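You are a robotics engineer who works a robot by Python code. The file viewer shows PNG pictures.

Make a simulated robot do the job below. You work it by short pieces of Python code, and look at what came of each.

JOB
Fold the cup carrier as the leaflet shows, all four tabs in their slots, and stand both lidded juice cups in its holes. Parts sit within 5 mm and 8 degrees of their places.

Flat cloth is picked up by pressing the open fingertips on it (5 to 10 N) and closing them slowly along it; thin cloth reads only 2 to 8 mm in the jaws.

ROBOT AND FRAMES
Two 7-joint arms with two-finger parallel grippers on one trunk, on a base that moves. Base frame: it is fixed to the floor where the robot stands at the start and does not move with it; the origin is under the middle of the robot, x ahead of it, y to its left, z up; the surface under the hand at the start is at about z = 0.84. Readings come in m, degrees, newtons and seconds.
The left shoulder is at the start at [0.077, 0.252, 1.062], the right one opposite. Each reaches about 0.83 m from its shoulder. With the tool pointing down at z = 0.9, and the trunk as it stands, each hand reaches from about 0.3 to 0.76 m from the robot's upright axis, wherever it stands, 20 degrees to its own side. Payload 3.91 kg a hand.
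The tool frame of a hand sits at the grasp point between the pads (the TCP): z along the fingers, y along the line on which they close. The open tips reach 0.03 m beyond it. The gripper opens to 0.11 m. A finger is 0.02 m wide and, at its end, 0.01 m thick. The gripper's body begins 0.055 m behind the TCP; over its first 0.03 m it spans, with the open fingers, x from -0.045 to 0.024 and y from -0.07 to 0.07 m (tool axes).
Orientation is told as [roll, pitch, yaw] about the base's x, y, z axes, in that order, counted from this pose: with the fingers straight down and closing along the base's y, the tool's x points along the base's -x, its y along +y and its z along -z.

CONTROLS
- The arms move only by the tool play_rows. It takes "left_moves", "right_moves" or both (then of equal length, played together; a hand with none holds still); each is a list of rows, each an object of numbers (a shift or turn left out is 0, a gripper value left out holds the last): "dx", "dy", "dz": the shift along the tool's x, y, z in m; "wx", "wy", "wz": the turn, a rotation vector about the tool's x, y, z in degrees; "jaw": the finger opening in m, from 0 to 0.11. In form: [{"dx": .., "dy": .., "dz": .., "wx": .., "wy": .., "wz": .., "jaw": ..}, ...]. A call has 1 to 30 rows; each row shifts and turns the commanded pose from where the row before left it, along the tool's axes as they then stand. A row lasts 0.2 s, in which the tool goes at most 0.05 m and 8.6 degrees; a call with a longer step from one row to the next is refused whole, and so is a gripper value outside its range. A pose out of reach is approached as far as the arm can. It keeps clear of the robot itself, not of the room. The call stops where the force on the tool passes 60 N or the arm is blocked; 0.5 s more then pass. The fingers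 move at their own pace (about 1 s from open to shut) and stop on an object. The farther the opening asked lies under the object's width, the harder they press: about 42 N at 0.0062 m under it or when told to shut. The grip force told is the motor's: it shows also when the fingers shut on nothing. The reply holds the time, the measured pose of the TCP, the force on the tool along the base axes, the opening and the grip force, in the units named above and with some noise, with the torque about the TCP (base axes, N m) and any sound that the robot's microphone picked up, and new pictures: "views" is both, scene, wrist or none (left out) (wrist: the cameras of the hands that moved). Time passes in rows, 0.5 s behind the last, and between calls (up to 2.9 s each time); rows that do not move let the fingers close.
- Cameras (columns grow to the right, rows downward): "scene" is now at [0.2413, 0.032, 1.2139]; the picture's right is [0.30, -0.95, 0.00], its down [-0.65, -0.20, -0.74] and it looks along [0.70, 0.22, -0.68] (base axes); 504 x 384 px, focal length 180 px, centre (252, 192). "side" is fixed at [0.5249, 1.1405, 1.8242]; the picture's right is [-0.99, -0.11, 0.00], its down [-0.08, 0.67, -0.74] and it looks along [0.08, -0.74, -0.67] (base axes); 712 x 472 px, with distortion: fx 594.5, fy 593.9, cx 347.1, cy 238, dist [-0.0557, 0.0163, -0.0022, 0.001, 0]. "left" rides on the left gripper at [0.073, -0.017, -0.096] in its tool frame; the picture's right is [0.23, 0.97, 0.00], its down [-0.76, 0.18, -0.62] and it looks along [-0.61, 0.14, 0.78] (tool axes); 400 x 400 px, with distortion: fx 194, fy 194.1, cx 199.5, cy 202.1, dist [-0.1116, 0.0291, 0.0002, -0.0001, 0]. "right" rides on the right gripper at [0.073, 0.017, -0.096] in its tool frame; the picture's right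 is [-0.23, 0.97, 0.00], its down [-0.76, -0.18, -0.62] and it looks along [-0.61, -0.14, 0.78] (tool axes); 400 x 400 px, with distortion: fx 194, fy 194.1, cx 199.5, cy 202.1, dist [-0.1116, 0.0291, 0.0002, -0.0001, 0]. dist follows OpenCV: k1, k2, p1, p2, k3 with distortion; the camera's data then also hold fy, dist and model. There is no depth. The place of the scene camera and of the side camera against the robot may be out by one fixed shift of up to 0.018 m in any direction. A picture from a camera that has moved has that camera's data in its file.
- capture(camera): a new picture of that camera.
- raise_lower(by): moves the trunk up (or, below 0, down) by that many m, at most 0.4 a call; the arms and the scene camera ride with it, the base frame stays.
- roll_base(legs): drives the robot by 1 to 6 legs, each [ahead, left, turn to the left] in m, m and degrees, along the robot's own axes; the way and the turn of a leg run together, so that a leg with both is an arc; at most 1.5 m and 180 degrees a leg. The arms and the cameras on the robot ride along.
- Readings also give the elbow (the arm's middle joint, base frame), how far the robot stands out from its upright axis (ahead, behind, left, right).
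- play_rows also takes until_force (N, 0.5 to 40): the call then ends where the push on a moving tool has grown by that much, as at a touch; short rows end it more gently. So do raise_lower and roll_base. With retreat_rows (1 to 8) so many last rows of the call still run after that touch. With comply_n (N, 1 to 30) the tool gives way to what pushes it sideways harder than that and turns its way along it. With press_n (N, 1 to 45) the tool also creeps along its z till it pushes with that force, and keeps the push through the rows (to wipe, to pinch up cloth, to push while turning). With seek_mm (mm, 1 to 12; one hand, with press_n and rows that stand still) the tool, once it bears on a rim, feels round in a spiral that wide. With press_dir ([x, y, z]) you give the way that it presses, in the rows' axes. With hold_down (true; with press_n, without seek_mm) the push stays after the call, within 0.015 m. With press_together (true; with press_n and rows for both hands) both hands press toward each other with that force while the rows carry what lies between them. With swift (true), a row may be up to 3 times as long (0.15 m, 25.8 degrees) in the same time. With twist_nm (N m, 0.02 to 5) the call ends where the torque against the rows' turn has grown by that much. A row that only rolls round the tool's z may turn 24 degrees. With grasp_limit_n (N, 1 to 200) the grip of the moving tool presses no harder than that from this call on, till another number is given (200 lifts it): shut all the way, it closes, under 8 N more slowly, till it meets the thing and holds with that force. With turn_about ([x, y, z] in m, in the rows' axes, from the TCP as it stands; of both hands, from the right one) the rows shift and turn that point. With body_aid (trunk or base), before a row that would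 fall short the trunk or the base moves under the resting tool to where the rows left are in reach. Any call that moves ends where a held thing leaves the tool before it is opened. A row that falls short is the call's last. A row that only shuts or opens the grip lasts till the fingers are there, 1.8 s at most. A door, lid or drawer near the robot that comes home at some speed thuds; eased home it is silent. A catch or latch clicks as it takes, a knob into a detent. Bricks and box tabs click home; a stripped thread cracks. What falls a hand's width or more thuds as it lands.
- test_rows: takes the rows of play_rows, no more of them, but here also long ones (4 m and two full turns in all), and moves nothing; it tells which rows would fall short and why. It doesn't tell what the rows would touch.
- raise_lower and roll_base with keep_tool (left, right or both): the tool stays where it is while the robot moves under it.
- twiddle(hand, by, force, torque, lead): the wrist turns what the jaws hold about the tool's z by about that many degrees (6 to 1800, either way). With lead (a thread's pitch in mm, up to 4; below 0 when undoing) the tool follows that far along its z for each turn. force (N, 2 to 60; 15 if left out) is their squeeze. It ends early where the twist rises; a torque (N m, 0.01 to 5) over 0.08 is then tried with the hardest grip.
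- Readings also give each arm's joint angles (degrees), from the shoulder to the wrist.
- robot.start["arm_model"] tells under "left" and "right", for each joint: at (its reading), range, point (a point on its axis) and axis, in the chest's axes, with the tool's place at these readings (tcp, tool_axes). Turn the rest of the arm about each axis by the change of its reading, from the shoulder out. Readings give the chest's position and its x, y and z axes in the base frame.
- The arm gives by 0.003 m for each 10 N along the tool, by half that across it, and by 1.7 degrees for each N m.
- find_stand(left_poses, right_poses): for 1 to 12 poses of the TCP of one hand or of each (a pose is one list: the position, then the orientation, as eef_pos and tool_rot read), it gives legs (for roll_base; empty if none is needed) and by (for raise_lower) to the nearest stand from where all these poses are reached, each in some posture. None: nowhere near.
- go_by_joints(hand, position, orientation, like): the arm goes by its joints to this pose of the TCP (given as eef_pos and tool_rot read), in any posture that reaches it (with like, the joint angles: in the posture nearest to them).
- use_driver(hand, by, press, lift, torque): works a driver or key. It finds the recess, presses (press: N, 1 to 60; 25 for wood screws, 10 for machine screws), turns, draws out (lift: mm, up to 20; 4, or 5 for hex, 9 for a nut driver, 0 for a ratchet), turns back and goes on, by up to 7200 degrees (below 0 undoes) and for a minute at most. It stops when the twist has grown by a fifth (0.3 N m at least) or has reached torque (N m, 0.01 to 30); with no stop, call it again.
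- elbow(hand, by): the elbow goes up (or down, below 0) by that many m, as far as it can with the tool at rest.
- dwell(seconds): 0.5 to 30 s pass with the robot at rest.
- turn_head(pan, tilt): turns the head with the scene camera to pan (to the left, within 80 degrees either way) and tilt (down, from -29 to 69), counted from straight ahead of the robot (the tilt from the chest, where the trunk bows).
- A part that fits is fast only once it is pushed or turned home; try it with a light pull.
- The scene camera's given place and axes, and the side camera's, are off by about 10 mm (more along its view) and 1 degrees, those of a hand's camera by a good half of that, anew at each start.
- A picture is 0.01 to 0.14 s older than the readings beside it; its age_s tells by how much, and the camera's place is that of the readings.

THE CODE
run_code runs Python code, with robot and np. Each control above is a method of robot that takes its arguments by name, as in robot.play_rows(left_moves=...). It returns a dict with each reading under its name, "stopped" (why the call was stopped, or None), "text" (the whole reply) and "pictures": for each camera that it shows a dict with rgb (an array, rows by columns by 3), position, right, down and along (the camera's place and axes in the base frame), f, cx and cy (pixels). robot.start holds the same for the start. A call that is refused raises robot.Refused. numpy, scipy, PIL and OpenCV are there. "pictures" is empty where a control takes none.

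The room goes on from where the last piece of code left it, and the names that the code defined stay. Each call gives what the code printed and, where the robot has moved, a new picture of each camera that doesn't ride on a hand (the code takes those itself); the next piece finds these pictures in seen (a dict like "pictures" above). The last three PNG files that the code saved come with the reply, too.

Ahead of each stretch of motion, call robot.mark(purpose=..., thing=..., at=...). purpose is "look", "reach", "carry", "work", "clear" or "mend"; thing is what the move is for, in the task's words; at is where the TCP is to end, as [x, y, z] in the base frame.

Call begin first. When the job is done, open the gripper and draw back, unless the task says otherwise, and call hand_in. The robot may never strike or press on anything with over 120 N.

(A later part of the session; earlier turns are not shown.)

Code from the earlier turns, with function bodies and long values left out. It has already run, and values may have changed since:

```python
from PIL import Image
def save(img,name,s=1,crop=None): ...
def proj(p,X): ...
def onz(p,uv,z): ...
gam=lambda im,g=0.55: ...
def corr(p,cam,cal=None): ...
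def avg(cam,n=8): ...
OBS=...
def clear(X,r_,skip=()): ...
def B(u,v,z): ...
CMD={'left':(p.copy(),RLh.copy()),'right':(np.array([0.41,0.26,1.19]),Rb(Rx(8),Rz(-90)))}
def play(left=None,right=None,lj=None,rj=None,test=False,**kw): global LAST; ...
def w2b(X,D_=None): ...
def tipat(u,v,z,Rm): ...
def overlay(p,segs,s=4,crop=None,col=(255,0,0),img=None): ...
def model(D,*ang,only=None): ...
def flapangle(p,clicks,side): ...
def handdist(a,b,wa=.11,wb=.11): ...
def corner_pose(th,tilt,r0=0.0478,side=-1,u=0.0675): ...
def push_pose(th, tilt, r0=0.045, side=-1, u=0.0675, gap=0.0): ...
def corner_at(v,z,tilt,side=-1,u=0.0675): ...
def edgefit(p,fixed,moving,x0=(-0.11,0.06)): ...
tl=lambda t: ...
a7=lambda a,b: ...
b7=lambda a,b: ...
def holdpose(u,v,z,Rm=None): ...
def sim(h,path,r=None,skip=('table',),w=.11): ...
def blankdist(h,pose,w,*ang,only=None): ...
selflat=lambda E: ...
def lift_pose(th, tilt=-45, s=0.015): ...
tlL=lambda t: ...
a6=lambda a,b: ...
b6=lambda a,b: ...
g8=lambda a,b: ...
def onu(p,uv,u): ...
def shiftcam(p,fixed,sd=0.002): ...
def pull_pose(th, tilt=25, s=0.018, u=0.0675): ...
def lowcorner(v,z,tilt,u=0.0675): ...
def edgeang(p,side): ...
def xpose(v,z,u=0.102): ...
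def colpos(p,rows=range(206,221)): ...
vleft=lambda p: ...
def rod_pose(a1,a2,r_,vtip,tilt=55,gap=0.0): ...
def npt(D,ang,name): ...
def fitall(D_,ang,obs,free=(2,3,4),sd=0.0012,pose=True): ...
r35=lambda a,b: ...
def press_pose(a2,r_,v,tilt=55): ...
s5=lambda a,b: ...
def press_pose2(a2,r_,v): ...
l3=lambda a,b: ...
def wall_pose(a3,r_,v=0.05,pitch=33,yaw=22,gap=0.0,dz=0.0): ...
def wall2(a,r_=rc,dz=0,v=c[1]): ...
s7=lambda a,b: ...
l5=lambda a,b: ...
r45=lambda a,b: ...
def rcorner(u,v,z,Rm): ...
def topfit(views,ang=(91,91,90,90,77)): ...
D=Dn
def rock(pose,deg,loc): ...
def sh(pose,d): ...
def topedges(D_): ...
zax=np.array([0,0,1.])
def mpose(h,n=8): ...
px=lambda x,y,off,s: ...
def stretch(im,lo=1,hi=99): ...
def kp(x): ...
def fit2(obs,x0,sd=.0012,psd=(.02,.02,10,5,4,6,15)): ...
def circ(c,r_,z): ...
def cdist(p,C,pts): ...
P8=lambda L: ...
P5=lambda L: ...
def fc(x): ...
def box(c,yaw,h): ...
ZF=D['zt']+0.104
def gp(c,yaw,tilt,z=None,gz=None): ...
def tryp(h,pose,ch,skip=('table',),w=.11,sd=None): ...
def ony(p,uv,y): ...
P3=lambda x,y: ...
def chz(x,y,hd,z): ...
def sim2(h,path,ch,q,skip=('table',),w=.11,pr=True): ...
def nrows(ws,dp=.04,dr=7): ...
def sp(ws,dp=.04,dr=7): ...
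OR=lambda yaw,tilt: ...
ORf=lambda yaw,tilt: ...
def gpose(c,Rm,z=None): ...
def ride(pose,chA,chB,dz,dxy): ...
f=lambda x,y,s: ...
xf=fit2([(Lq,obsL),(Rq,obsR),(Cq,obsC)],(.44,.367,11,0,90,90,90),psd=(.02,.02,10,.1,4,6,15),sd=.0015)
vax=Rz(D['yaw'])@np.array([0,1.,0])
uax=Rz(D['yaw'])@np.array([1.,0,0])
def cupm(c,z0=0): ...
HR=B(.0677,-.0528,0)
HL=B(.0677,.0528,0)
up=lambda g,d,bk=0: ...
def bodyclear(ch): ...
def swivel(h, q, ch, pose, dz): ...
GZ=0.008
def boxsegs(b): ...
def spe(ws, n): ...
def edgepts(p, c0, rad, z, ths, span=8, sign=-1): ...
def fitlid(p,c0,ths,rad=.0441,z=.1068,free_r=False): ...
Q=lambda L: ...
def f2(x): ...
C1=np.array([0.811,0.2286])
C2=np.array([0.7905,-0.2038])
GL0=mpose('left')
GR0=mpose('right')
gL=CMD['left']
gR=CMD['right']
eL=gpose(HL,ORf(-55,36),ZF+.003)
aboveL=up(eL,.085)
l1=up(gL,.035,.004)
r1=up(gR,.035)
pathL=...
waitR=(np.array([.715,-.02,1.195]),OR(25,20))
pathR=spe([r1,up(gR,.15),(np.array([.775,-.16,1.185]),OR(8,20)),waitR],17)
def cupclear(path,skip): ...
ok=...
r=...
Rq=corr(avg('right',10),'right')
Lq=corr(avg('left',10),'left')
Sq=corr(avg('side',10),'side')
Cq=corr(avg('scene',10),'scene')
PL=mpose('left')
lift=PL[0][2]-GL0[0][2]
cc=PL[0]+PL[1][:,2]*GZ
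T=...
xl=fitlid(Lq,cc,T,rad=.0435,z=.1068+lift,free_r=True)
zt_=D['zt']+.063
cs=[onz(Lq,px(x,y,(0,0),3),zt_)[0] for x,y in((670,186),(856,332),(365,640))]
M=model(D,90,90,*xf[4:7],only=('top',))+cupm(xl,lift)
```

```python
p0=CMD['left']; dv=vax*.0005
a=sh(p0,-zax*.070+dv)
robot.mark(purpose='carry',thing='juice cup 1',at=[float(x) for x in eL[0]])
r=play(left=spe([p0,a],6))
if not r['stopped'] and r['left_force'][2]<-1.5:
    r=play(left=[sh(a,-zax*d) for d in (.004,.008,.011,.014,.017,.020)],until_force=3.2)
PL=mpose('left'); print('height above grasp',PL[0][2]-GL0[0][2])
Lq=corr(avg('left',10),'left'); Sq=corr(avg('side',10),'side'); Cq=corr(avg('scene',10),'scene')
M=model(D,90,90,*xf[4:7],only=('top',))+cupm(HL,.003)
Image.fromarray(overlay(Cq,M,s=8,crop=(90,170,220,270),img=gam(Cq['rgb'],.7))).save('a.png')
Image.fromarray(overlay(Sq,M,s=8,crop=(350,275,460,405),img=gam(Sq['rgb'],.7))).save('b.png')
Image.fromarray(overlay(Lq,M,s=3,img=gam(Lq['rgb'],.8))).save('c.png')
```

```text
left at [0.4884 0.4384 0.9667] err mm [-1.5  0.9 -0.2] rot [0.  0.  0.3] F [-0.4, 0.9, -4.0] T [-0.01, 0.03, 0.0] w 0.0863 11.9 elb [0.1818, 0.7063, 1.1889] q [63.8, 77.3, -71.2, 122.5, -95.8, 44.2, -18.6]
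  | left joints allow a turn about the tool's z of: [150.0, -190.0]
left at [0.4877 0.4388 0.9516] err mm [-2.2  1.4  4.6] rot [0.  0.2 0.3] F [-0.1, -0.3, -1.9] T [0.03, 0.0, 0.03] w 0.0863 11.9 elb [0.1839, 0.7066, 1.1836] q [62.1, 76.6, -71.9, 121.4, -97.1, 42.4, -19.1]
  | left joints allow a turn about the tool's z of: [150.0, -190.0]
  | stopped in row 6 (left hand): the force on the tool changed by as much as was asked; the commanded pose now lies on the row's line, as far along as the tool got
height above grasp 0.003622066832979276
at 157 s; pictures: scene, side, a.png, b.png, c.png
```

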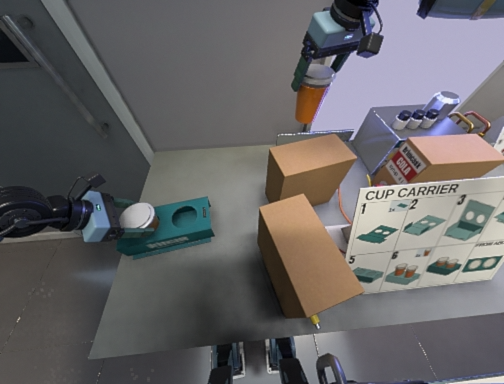

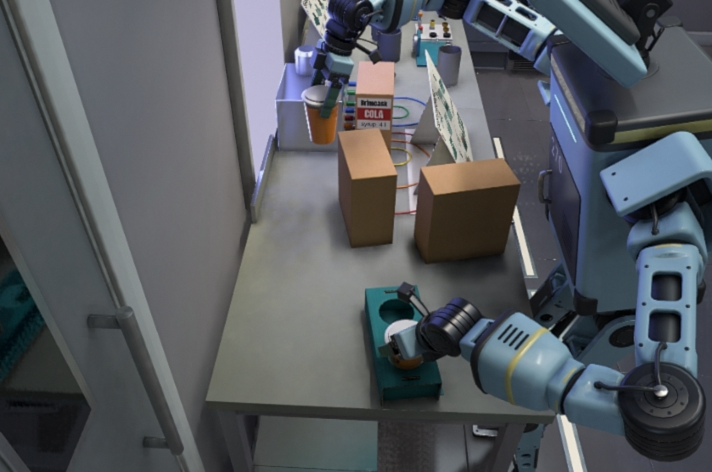

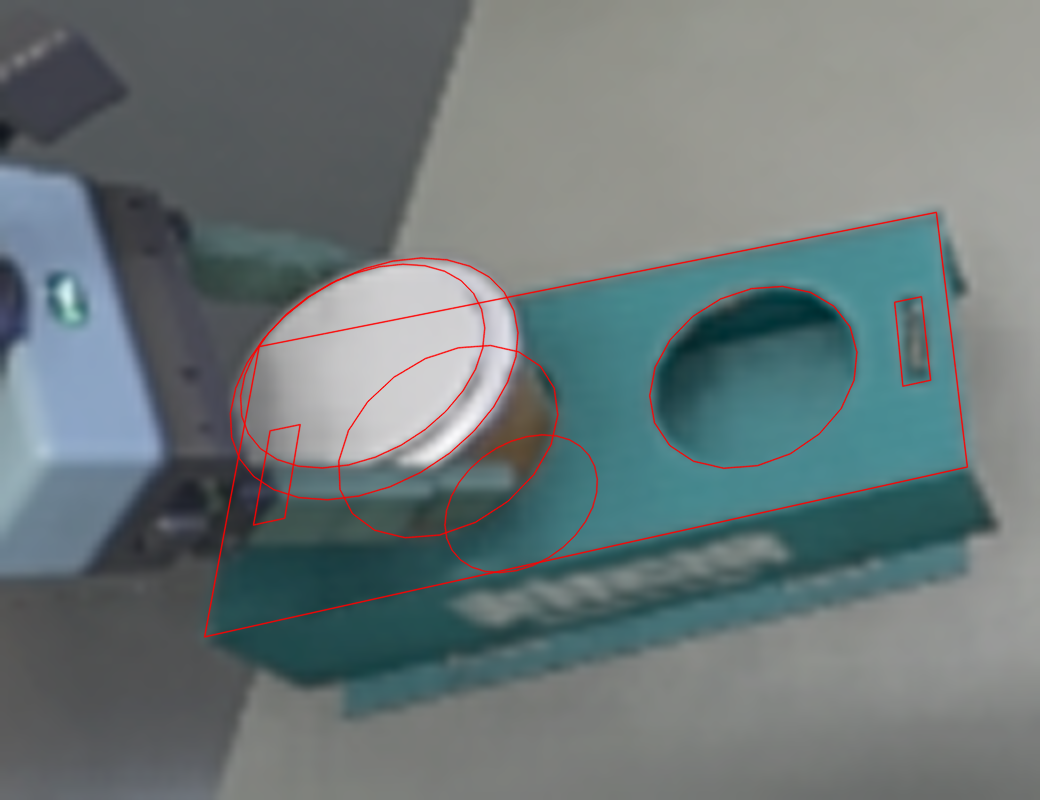

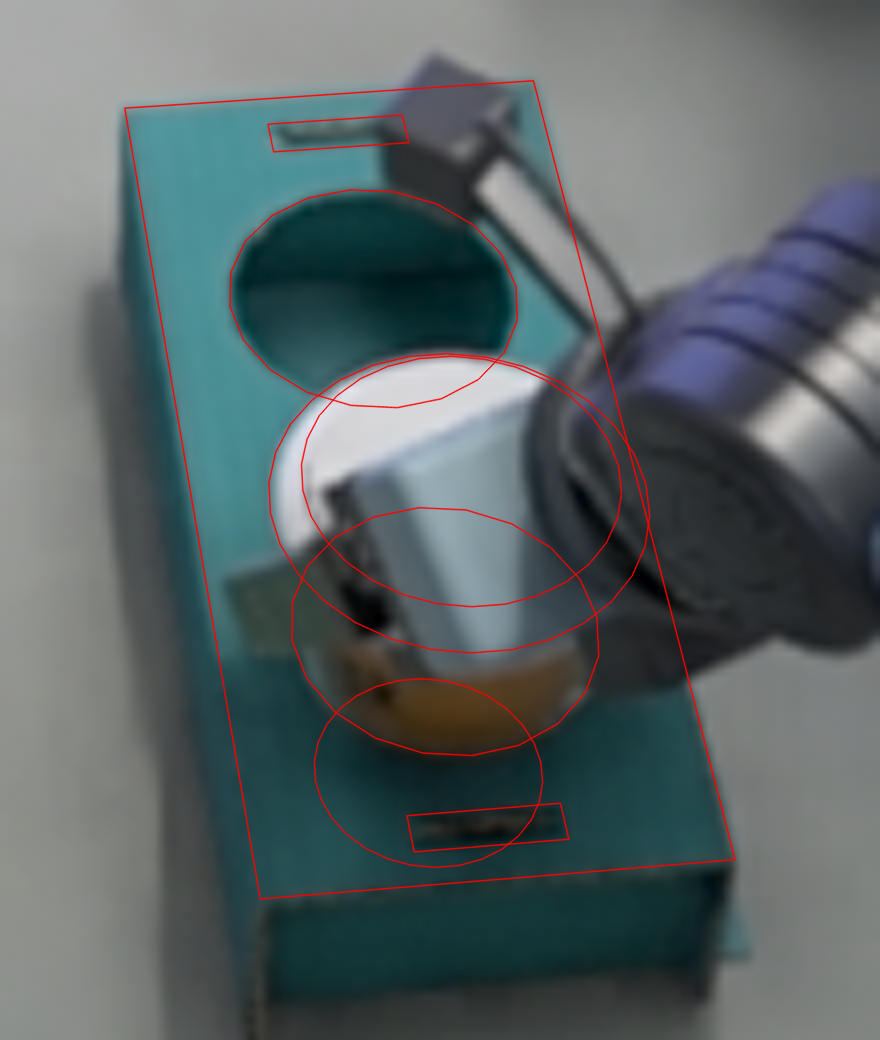

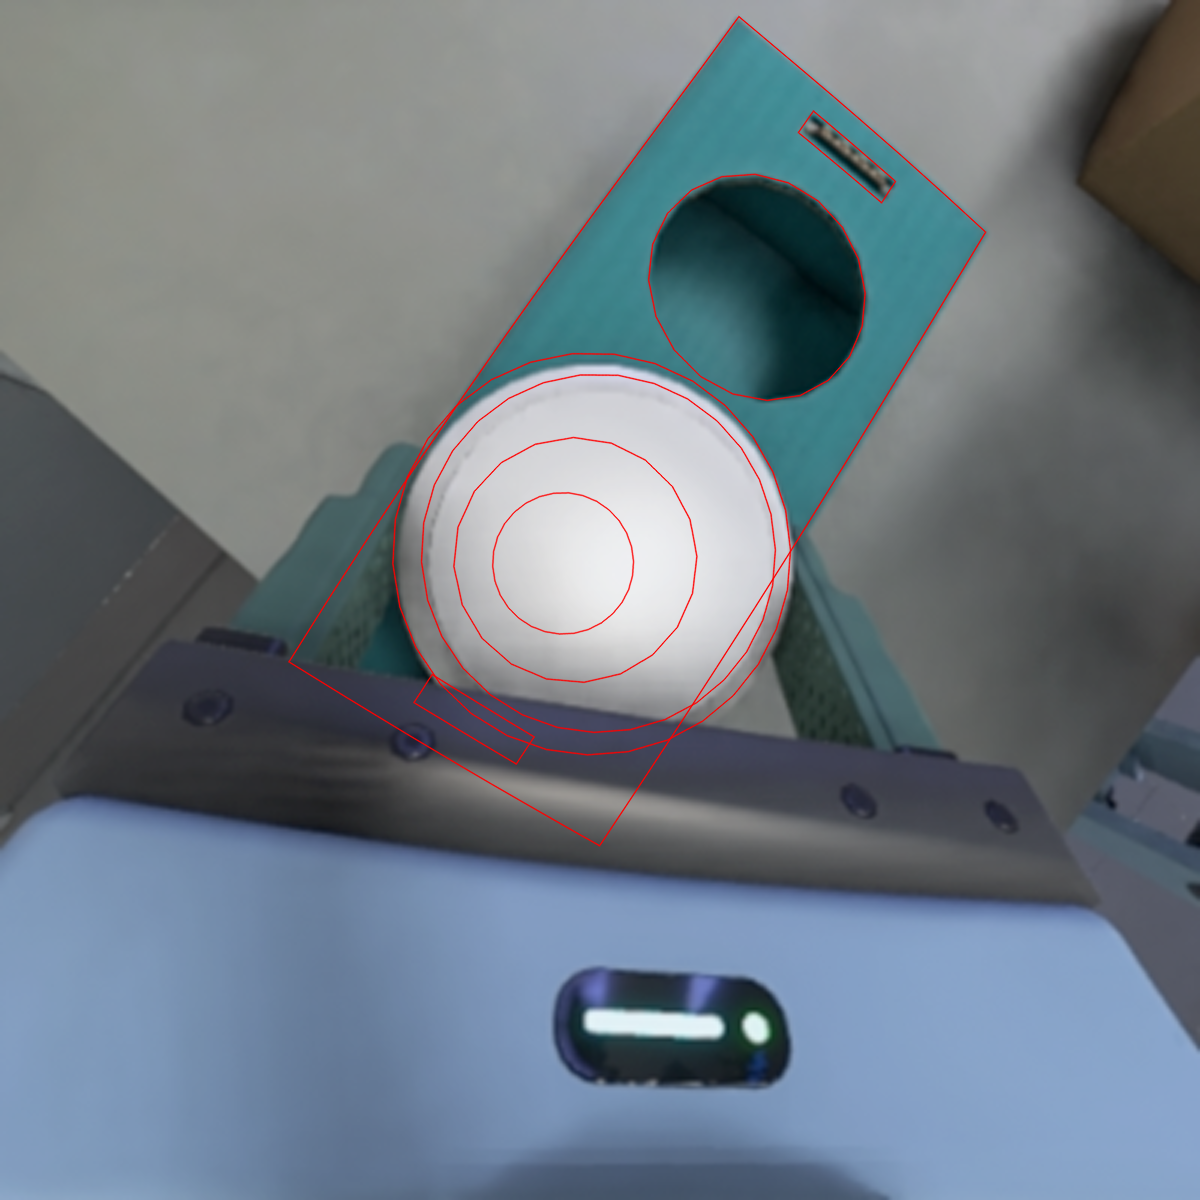

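```python
OBS['cup1']=box((HL[0],HL[1],0.899),D['yaw'],(.044,.044,.057)); OBS.pop('cup2',None)
p0=CMD['left']
restL=(np.array([.50,.60,1.07]),ORf(-48,36))
pathL=spe([p0,up(p0,.02,.035),up(p0,.06,.075),restL],9)
eR=gpose(HR,OR(66,20),ZF+.003); aboveR=up(eR,.088)
pathR=spe([CMD['right'],(np.array([.655,.14,1.18]),OR(43,20)),(np.array([.565,.27,1.10]),OR(59,20)),aboveR],17)
sim('left',pathL,skip=('table','cup1')); sim('right',pathR+[eR],w=.087)
print(cupclear(pathR,('table',)))
pl=pathL+[pathL[-1]]*(len(pathR)-len(pathL)); print([round(handdist(a,b),2) for a,b in zip(pl,pathR)])
print(np.round([np.linalg.norm(a[0]-b[0]) for a,b in zip(pathR[:-1],pathR[1:])],3))
t=play(left=pathL,right=pathR+[up(eR,.04),eR],test=True)
```

```text
left min clear 0.04 carrier row 0 all ok True min margin 16 end q [ 71.  91. -63. 107. -66.  58. -44.] elb [0.12 0.72 1.24]
right min clear 0.019 cup1 row 17 all ok True min margin 15 end q [ 102.   -8. -110.   81.  -97.   52. -148.] elb [ 0.47 -0.02  1.24]
(np.float64(0.02600000000000033), 'carrier')
[np.float64(0.41), np.float64(0.39), np.float64(0.38), np.float64(0.36), np.float64(0.35), np.float64(0.34), np.float64(0.34), np.float64(0.33), np.float64(0.32), np.float64(0.3), np.float64(0.27), np.float64(0.24), np.float64(0.22), np.float64(0.21), np.float64(0.19), np.float64(0.18), np.float64(0.17)]
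[0.021 0.025 0.025 0.029 0.028 0.029 0.03  0.031 0.032 0.033 0.03  0.029 0.024 0.025 0.02  0.018]
every row is in reach
at 157 s; pictures: scene, side
```

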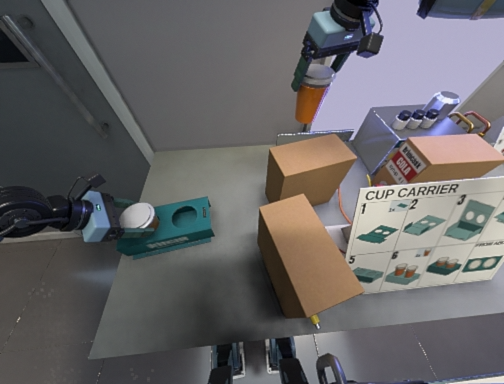

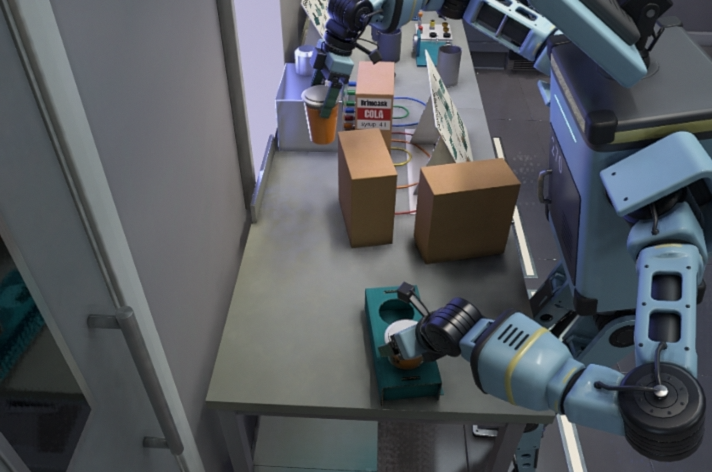

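```python
robot.mark(purpose='clear',thing='juice cup 1',at=[float(x) for x in restL[0]])
r=play(left=[CMD['left']],lj=0.11)
if r['left_gripper_width']>.1:
    robot.mark(purpose='carry',thing='juice cup 2',at=[float(x) for x in eR[0]])
    r=play(left=pathL,right=pathR)
Rq=corr(avg('right',10),'right'); Lq=corr(avg('left',10),'left'); Sq=corr(avg('side',10),'side'); Cq=corr(avg('scene',10),'scene')
PR=mpose('right'); lift=PR[0][2]-GR0[0][2]; cc=PR[0]+PR[1][:,2]*GZ; print('lift',lift,w2b(cc))
M=model(D,90,90,*xf[4:7],only=('top',))+cupm(HL,.003)[1:]+cupm(cc,lift)
Image.fromarray(overlay(Rq,M,s=3,img=gam(Rq['rgb'],.8))).save('a.png')
Image.fromarray(overlay(Cq,M,s=8,crop=(90,150,220,270),img=gam(Cq['rgb'],.7))).save('b.png')
Image.fromarray(overlay(Lq,M,s=4,crop=(120,0,380,220),img=gam(Lq['rgb'],.8))).save('c.png')
```

```text
left at [0.4881 0.4386 0.9516] err mm [ 0.4 -0.2 -0. ] rot [ 0. -0.  0.] F [-0.3, 0.6, -0.4] T [-0.02, 0.01, 0.0] w 0.11 0.0 elb [0.1807, 0.7038, 1.1837] q [62.1, 76.5, -71.9, 121.3, -97.1, 42.5, -19.2]
  | left_mean force: [-0.2, 0.16, -0.9]
  | right_mean force: [-0.17, 0.24, -3.69]
  | left joints allow a turn about the tool's z of: [150.0, -190.0]
left at [0.4997 0.6006 1.0708] err mm [-0.3  0.6  0.8] rot [-0.2  0.2 -0.1] F [0.4, 0.5, -0.9] T [0.01, 0.03, 0.0] w 0.11 0.0 elb [0.1216, 0.7207, 1.242] q [68.3, 90.9, -60.3, 106.5, -66.3, 58.5, -43.7]
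right at [0.5127 0.3271 1.043 ] err mm [-1.5 -0.4  2. ] rot [-0.4 -0.1  0.2] F [0.7, 0.0, -3.9] T [0.02, 0.03, 0.01] w 0.0867 11.1 elb [0.4697, -0.0337, 1.2829] q [109.9, -6.2, -103.0, 84.8, -90.6, 59.8, -149.4]
  | left joints allow a turn about the tool's z of: [120.0, -210.0]
  | right joints allow a turn about the tool's z of: [320.0, -20.0]
lift 0.09194846221935338 [ 0.0662 -0.0529  0.1969]
at 162 s; pictures: scene, side, a.png, b.png, c.png
```

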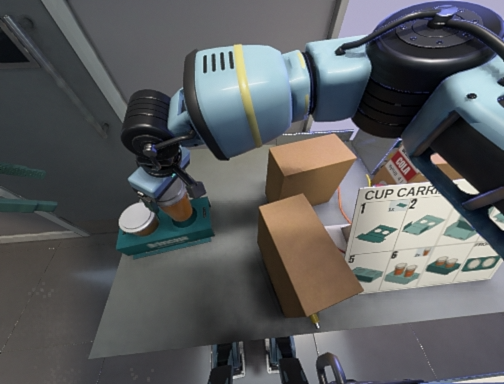

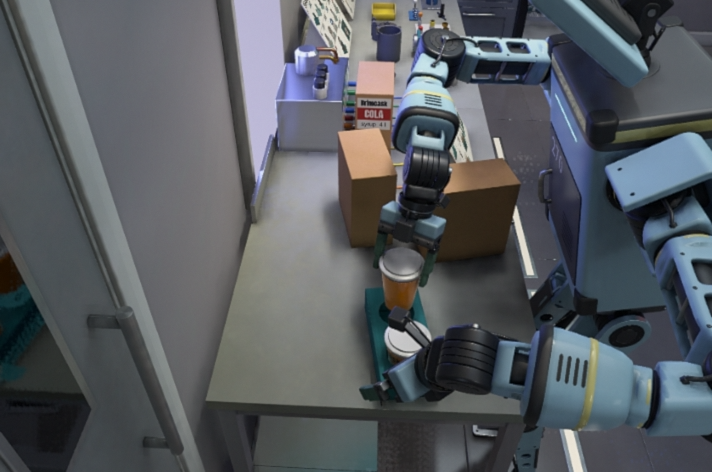

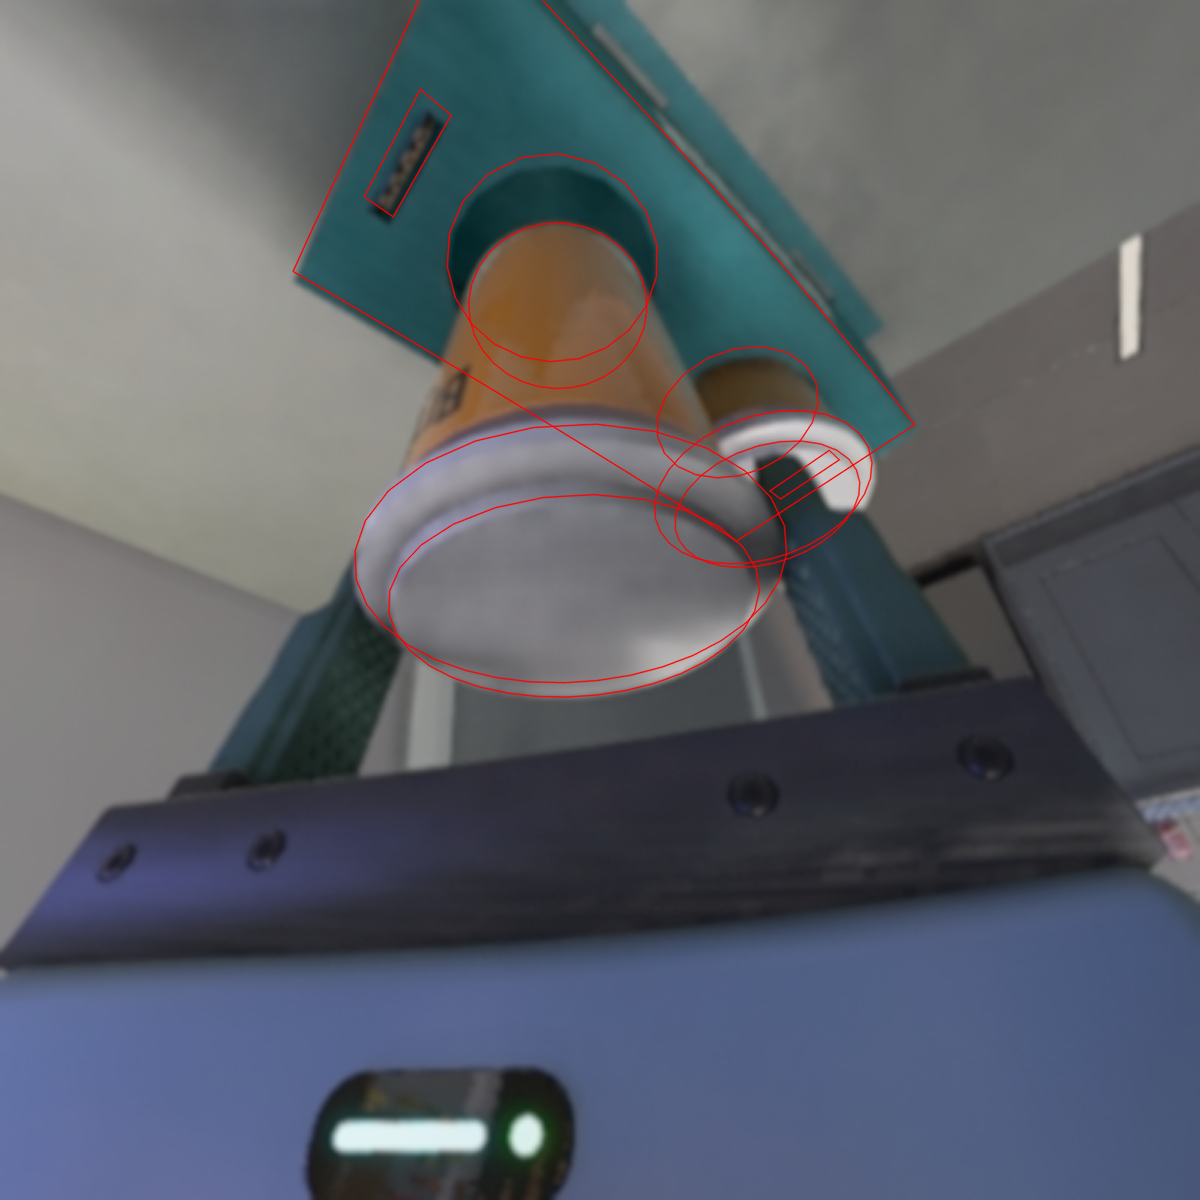

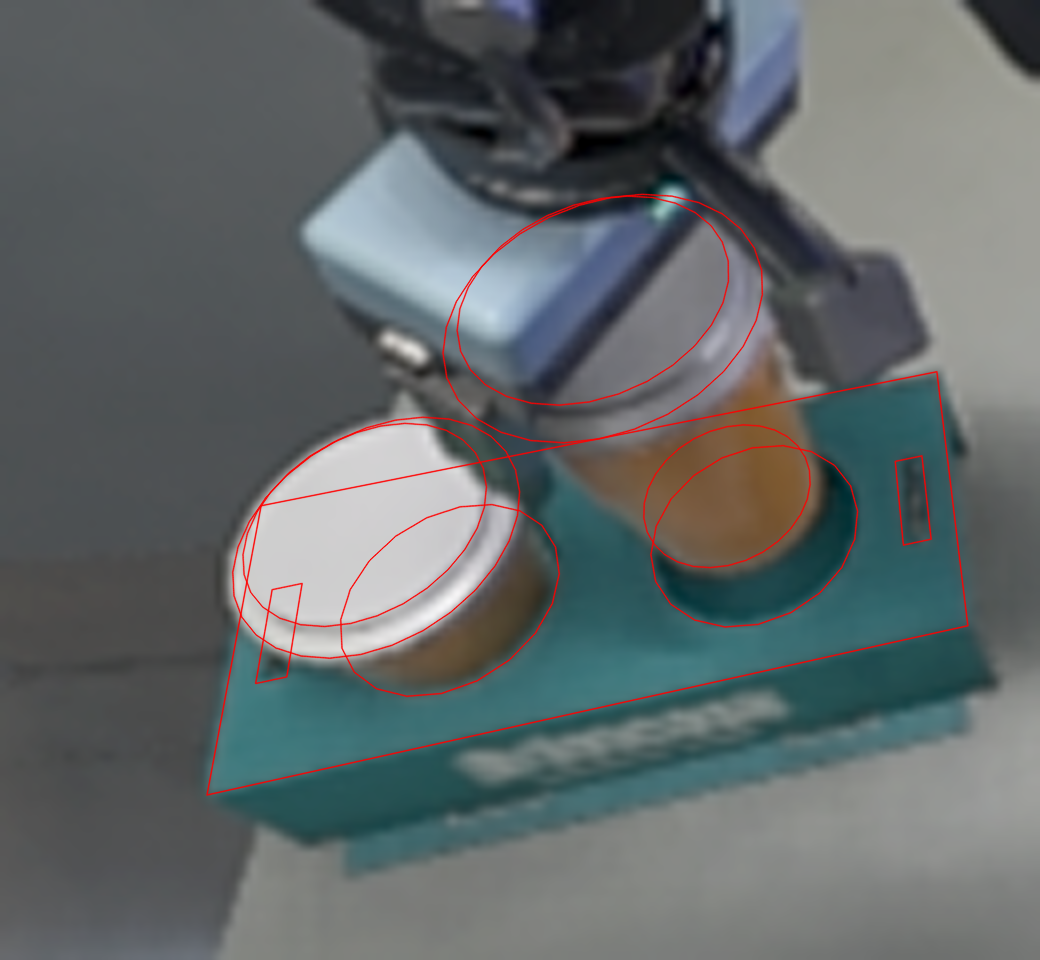

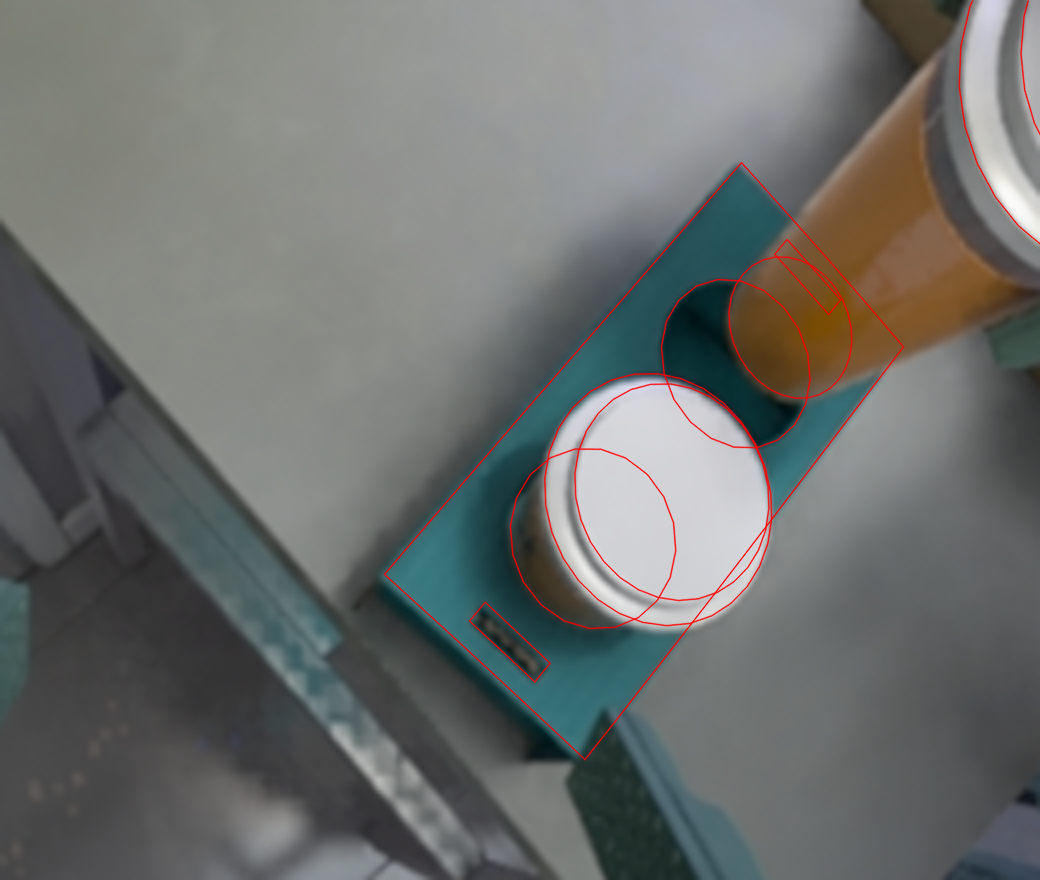

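```python
for nm,(x,y),ref in (('rearR',(294,279),(.1226,-.1243)),('slotR c',(405,168),(.0677,-.110)),('frontL',(912,432),(.0111,.1243)),('hole near',(555,166),None)):
    print(nm,w2b(onz(Rq,px(x,y,(0,0),3),D['zt']+.063)[0]).round(4),ref)
save(gam(Rq['rgb'],.7),'a.png',6,(90,0,310,170))
Image.fromarray(overlay(Sq,M,s=8,crop=(350,235,460,365),img=gam(Sq['rgb'],.7))).save('b.png')
```

```text
rearR [ 0.124  -0.1229  0.063 ] (0.1226, -0.1243)
slotR c [ 0.0695 -0.1088  0.063 ] (0.0677, -0.11)
frontL [0.0152 0.1249 0.063 ] (0.0111, 0.1243)
hole near [ 0.0405 -0.0736  0.063 ] None
at 162 s; pictures: a.png, b.png
```

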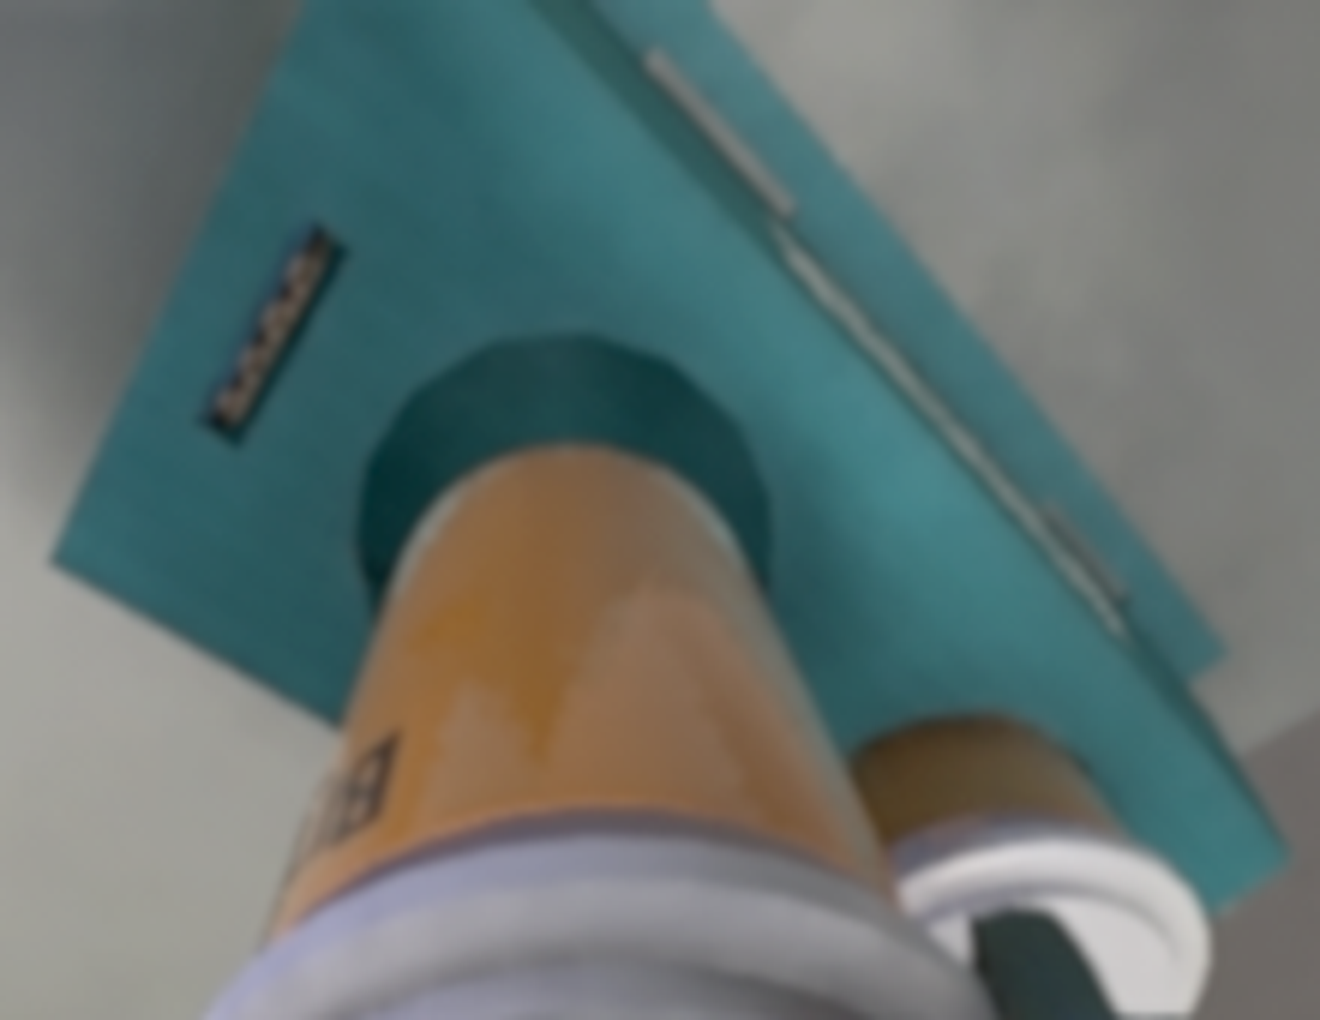

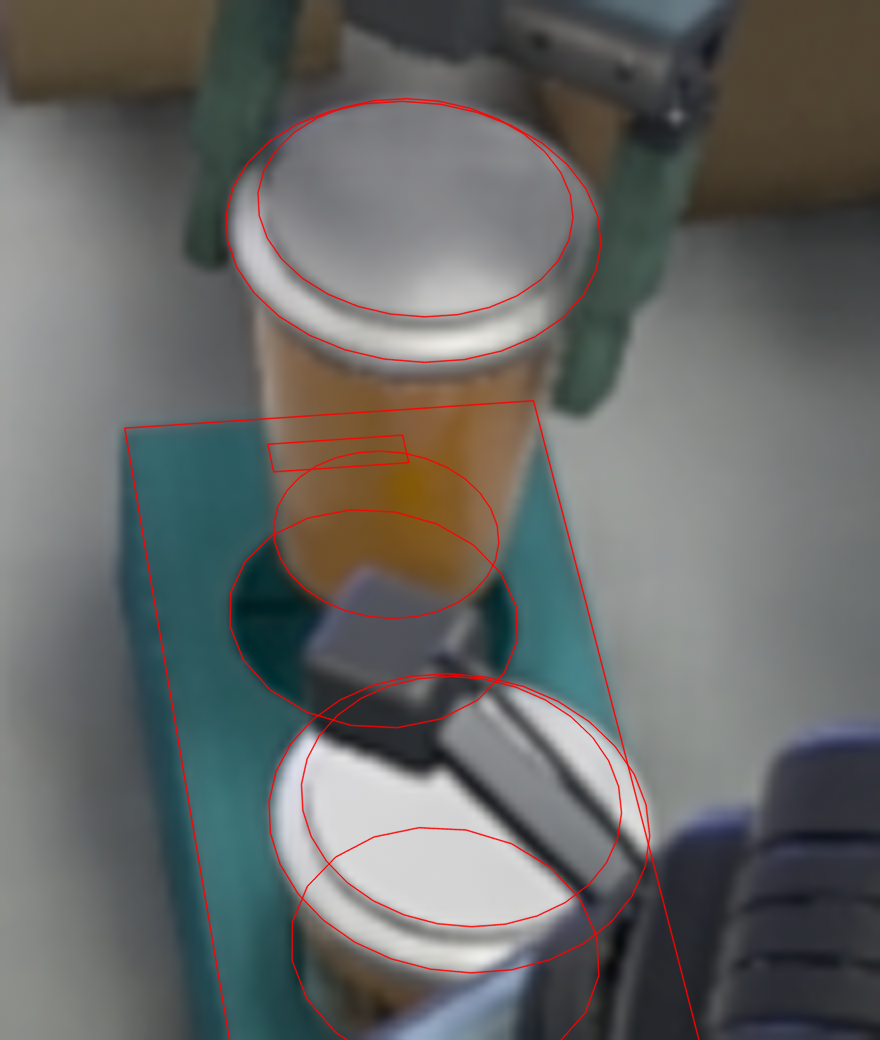

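```python
p0=CMD['right']; dv=uax*.0025+vax*.0012
a=sh(p0,-zax*.074+dv)
robot.mark(purpose='carry',thing='juice cup 2',at=[float(x) for x in eR[0]+dv])
r=play(right=spe([p0,sh(p0,-zax*.03+dv),a],6))
if not r['stopped'] and r['right_force'][2]<-1.5:
    r=play(right=[sh(a,-zax*d) for d in (.004,.008,.011,.014,.017,.020,.022)],until_force=3.2)
PR=mpose('right'); print('height above grasp',PR[0][2]-GR0[0][2])
Rq=corr(avg('right',10),'right'); Lq=corr(avg('left',10),'left'); Sq=corr(avg('side',10),'side'); Cq=corr(avg('scene',10),'scene')
M=model(D,90,90,*xf[4:7],only=('top',))+cupm(HL,.003)[1:]+cupm(HR,.003)[1:]
Image.fromarray(overlay(Rq,M,s=3,img=gam(Rq['rgb'],.7))).save('a.png')
Image.fromarray(overlay(Cq,M,s=8,crop=(90,150,220,270),img=gam(Cq['rgb'],.7))).save('b.png')
Image.fromarray(overlay(Lq,M,s=4,crop=(120,0,380,220),img=gam(Lq['rgb'],.8))).save('c.png')
```

```text
right at [0.5163 0.3291 0.9687] err mm [-0.1 -0.1  1.7] rot [-0.3 -0.2  0.2] F [0.0, -0.3, -3.9] T [0.0, -0.03, -0.03] w 0.0867 11.9 elb [0.47, -0.0215, 1.2373] q [102.9, -8.2, -108.5, 81.2, -96.6, 54.5, -148.8]
  | right joints allow a turn about the tool's z of: [340.0, -20.0]
right at [0.5157 0.3314 0.9533] err mm [-0.7  2.2  8.3] rot [-0.4 -0.1  0.2] F [1.0, 0.3, -3.3] T [-0.02, -0.02, -0.02] w 0.0867 11.7 elb [0.4696, -0.0184, 1.2298] q [101.4, -8.7, -109.5, 80.3, -97.7, 53.5, -148.7]
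  | right joints allow a turn about the tool's z of: [340.0, -20.0]
  | stopped in row 7 (right hand): the force on the tool changed by as much as was asked; the commanded pose now lies on the row's line, as far along as the tool got
height above grasp 0.0022530077965301487
at 166 s; pictures: scene, side, a.png, b.png, c.png
```

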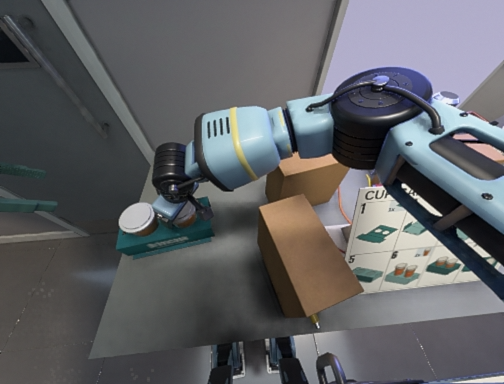

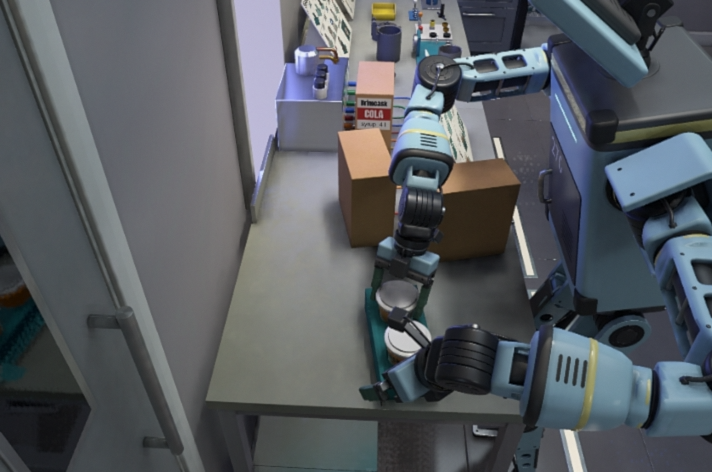

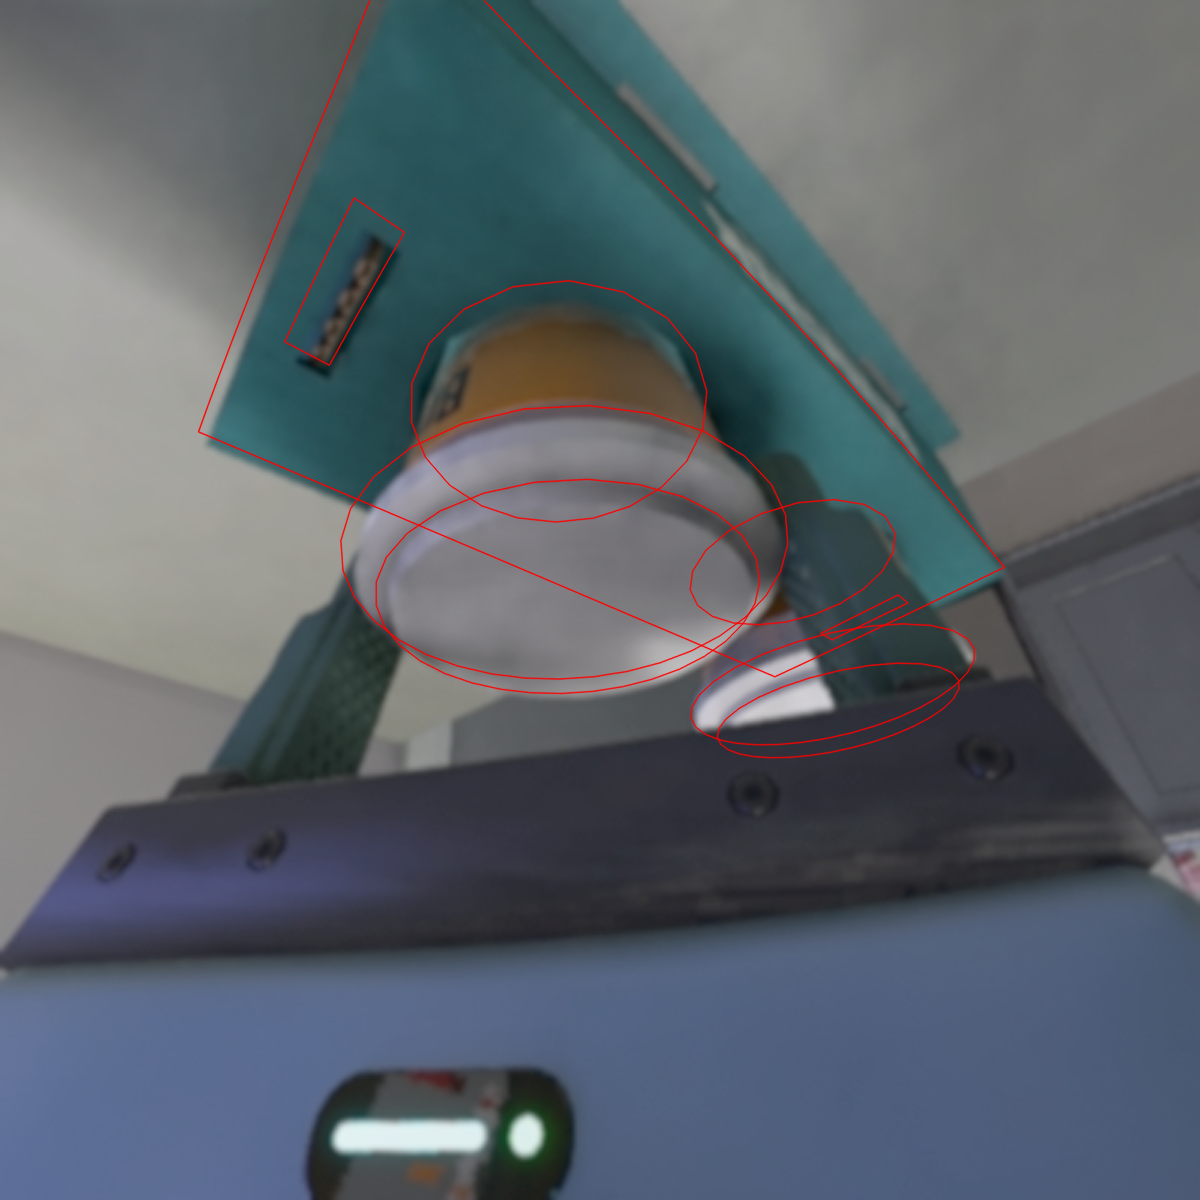

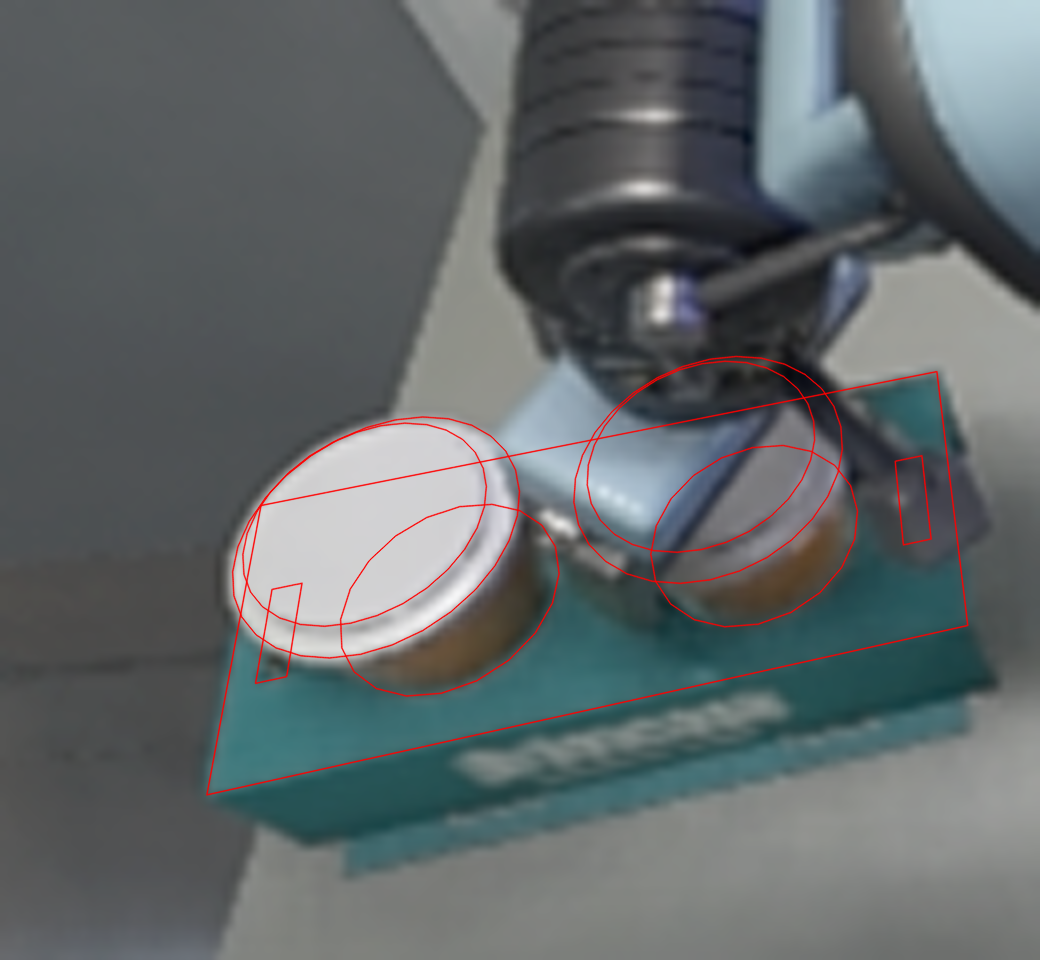

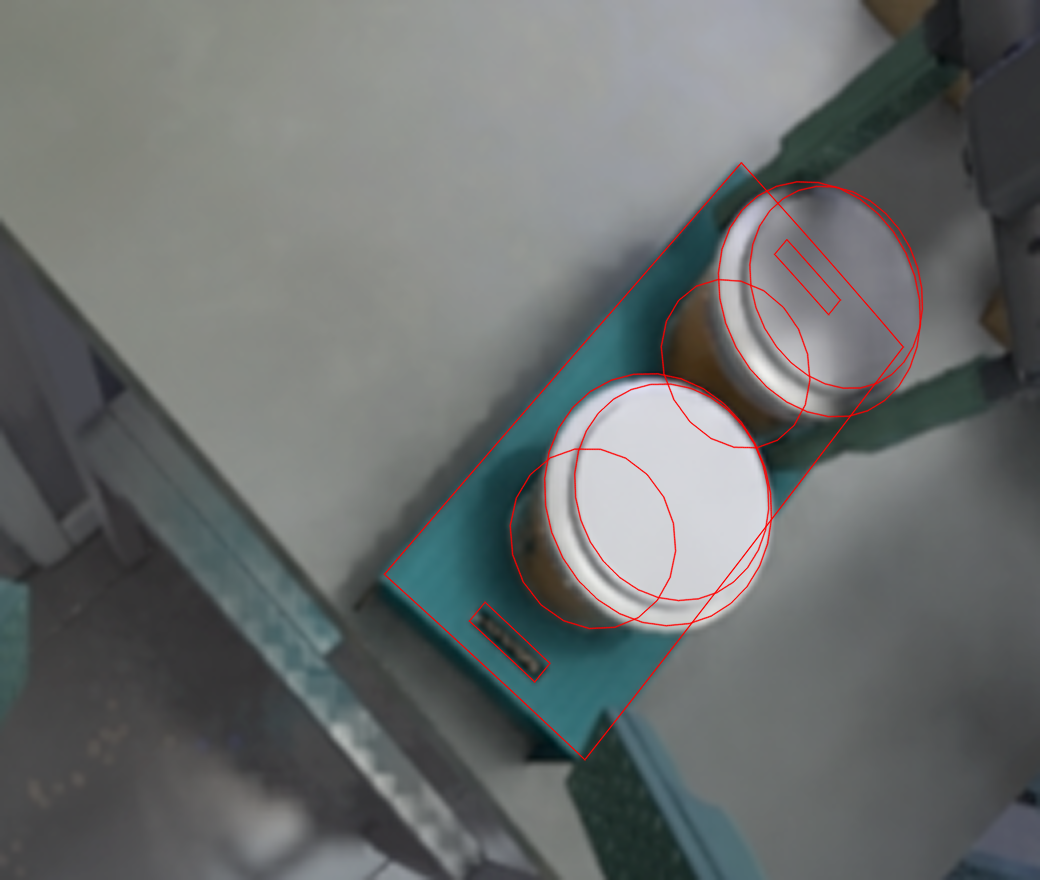

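```python
p0=CMD['right']
restR=(np.array([.51,.18,1.16]),OR(50,20))
pathR=spe([p0,up(p0,.02,.03),up(p0,.07,.055),restR],10)
sim('right',pathR,skip=('table',))
robot.mark(purpose='clear',thing='juice cup 2',at=[float(x) for x in restR[0]])
r=play(right=[p0],rj=0.11)
if r['right_gripper_width']>.1:
    r=play(right=pathR)
Rq=corr(avg('right',10),'right'); Lq=corr(avg('left',10),'left'); Sq=corr(avg('side',10),'side'); Cq=corr(avg('scene',10),'scene')
save(gam(Rq['rgb'],.7),'a.png',4,(100,0,380,240))
save(gam(Cq['rgb'],.7),'b.png',8,(90,160,230,280))
save(gam(Lq['rgb'],.7),'c.png',5,(170,10,380,220))
```

```text
right min clear 0.012 cup1 row 0 all ok True min margin 15 end q [ 124.   19.  -97.  111.  -84.   69. -133.] elb [ 0.46 -0.18  1.36]
right at [0.5157 0.3316 0.9534] err mm [0.  0.1 0.2] rot [ 0. -0.  0.] F [-0.2, 0.4, 0.3] T [0.01, 0.02, 0.02] w 0.1094 0.1 elb [0.4696, -0.0184, 1.2298] q [101.3, -8.7, -109.5, 80.2, -97.7, 53.4, -148.7]
  | left_mean force: [-0.23, 0.07, -0.31]
  | right_mean force: [-0.4, -0.05, -0.88]
  | right joints allow a turn about the tool's z of: [340.0, -20.0]
right at [0.5095 0.1774 1.1585] err mm [-0.5 -2.6 -1.5] rot [ 0.3 -0.1 -0.1] F [0.9, -0.7, 0.1] T [-0.02, 0.0, -0.02] w 0.1094 0.0 elb [0.4569, -0.1828, 1.3625] q [123.5, 19.3, -97.0, 111.4, -85.1, 68.6, -132.6]
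  | right joints allow a turn about the tool's z of: [320.0, -40.0]
at 169 s; pictures: scene, side, a.png, b.png, c.png
```

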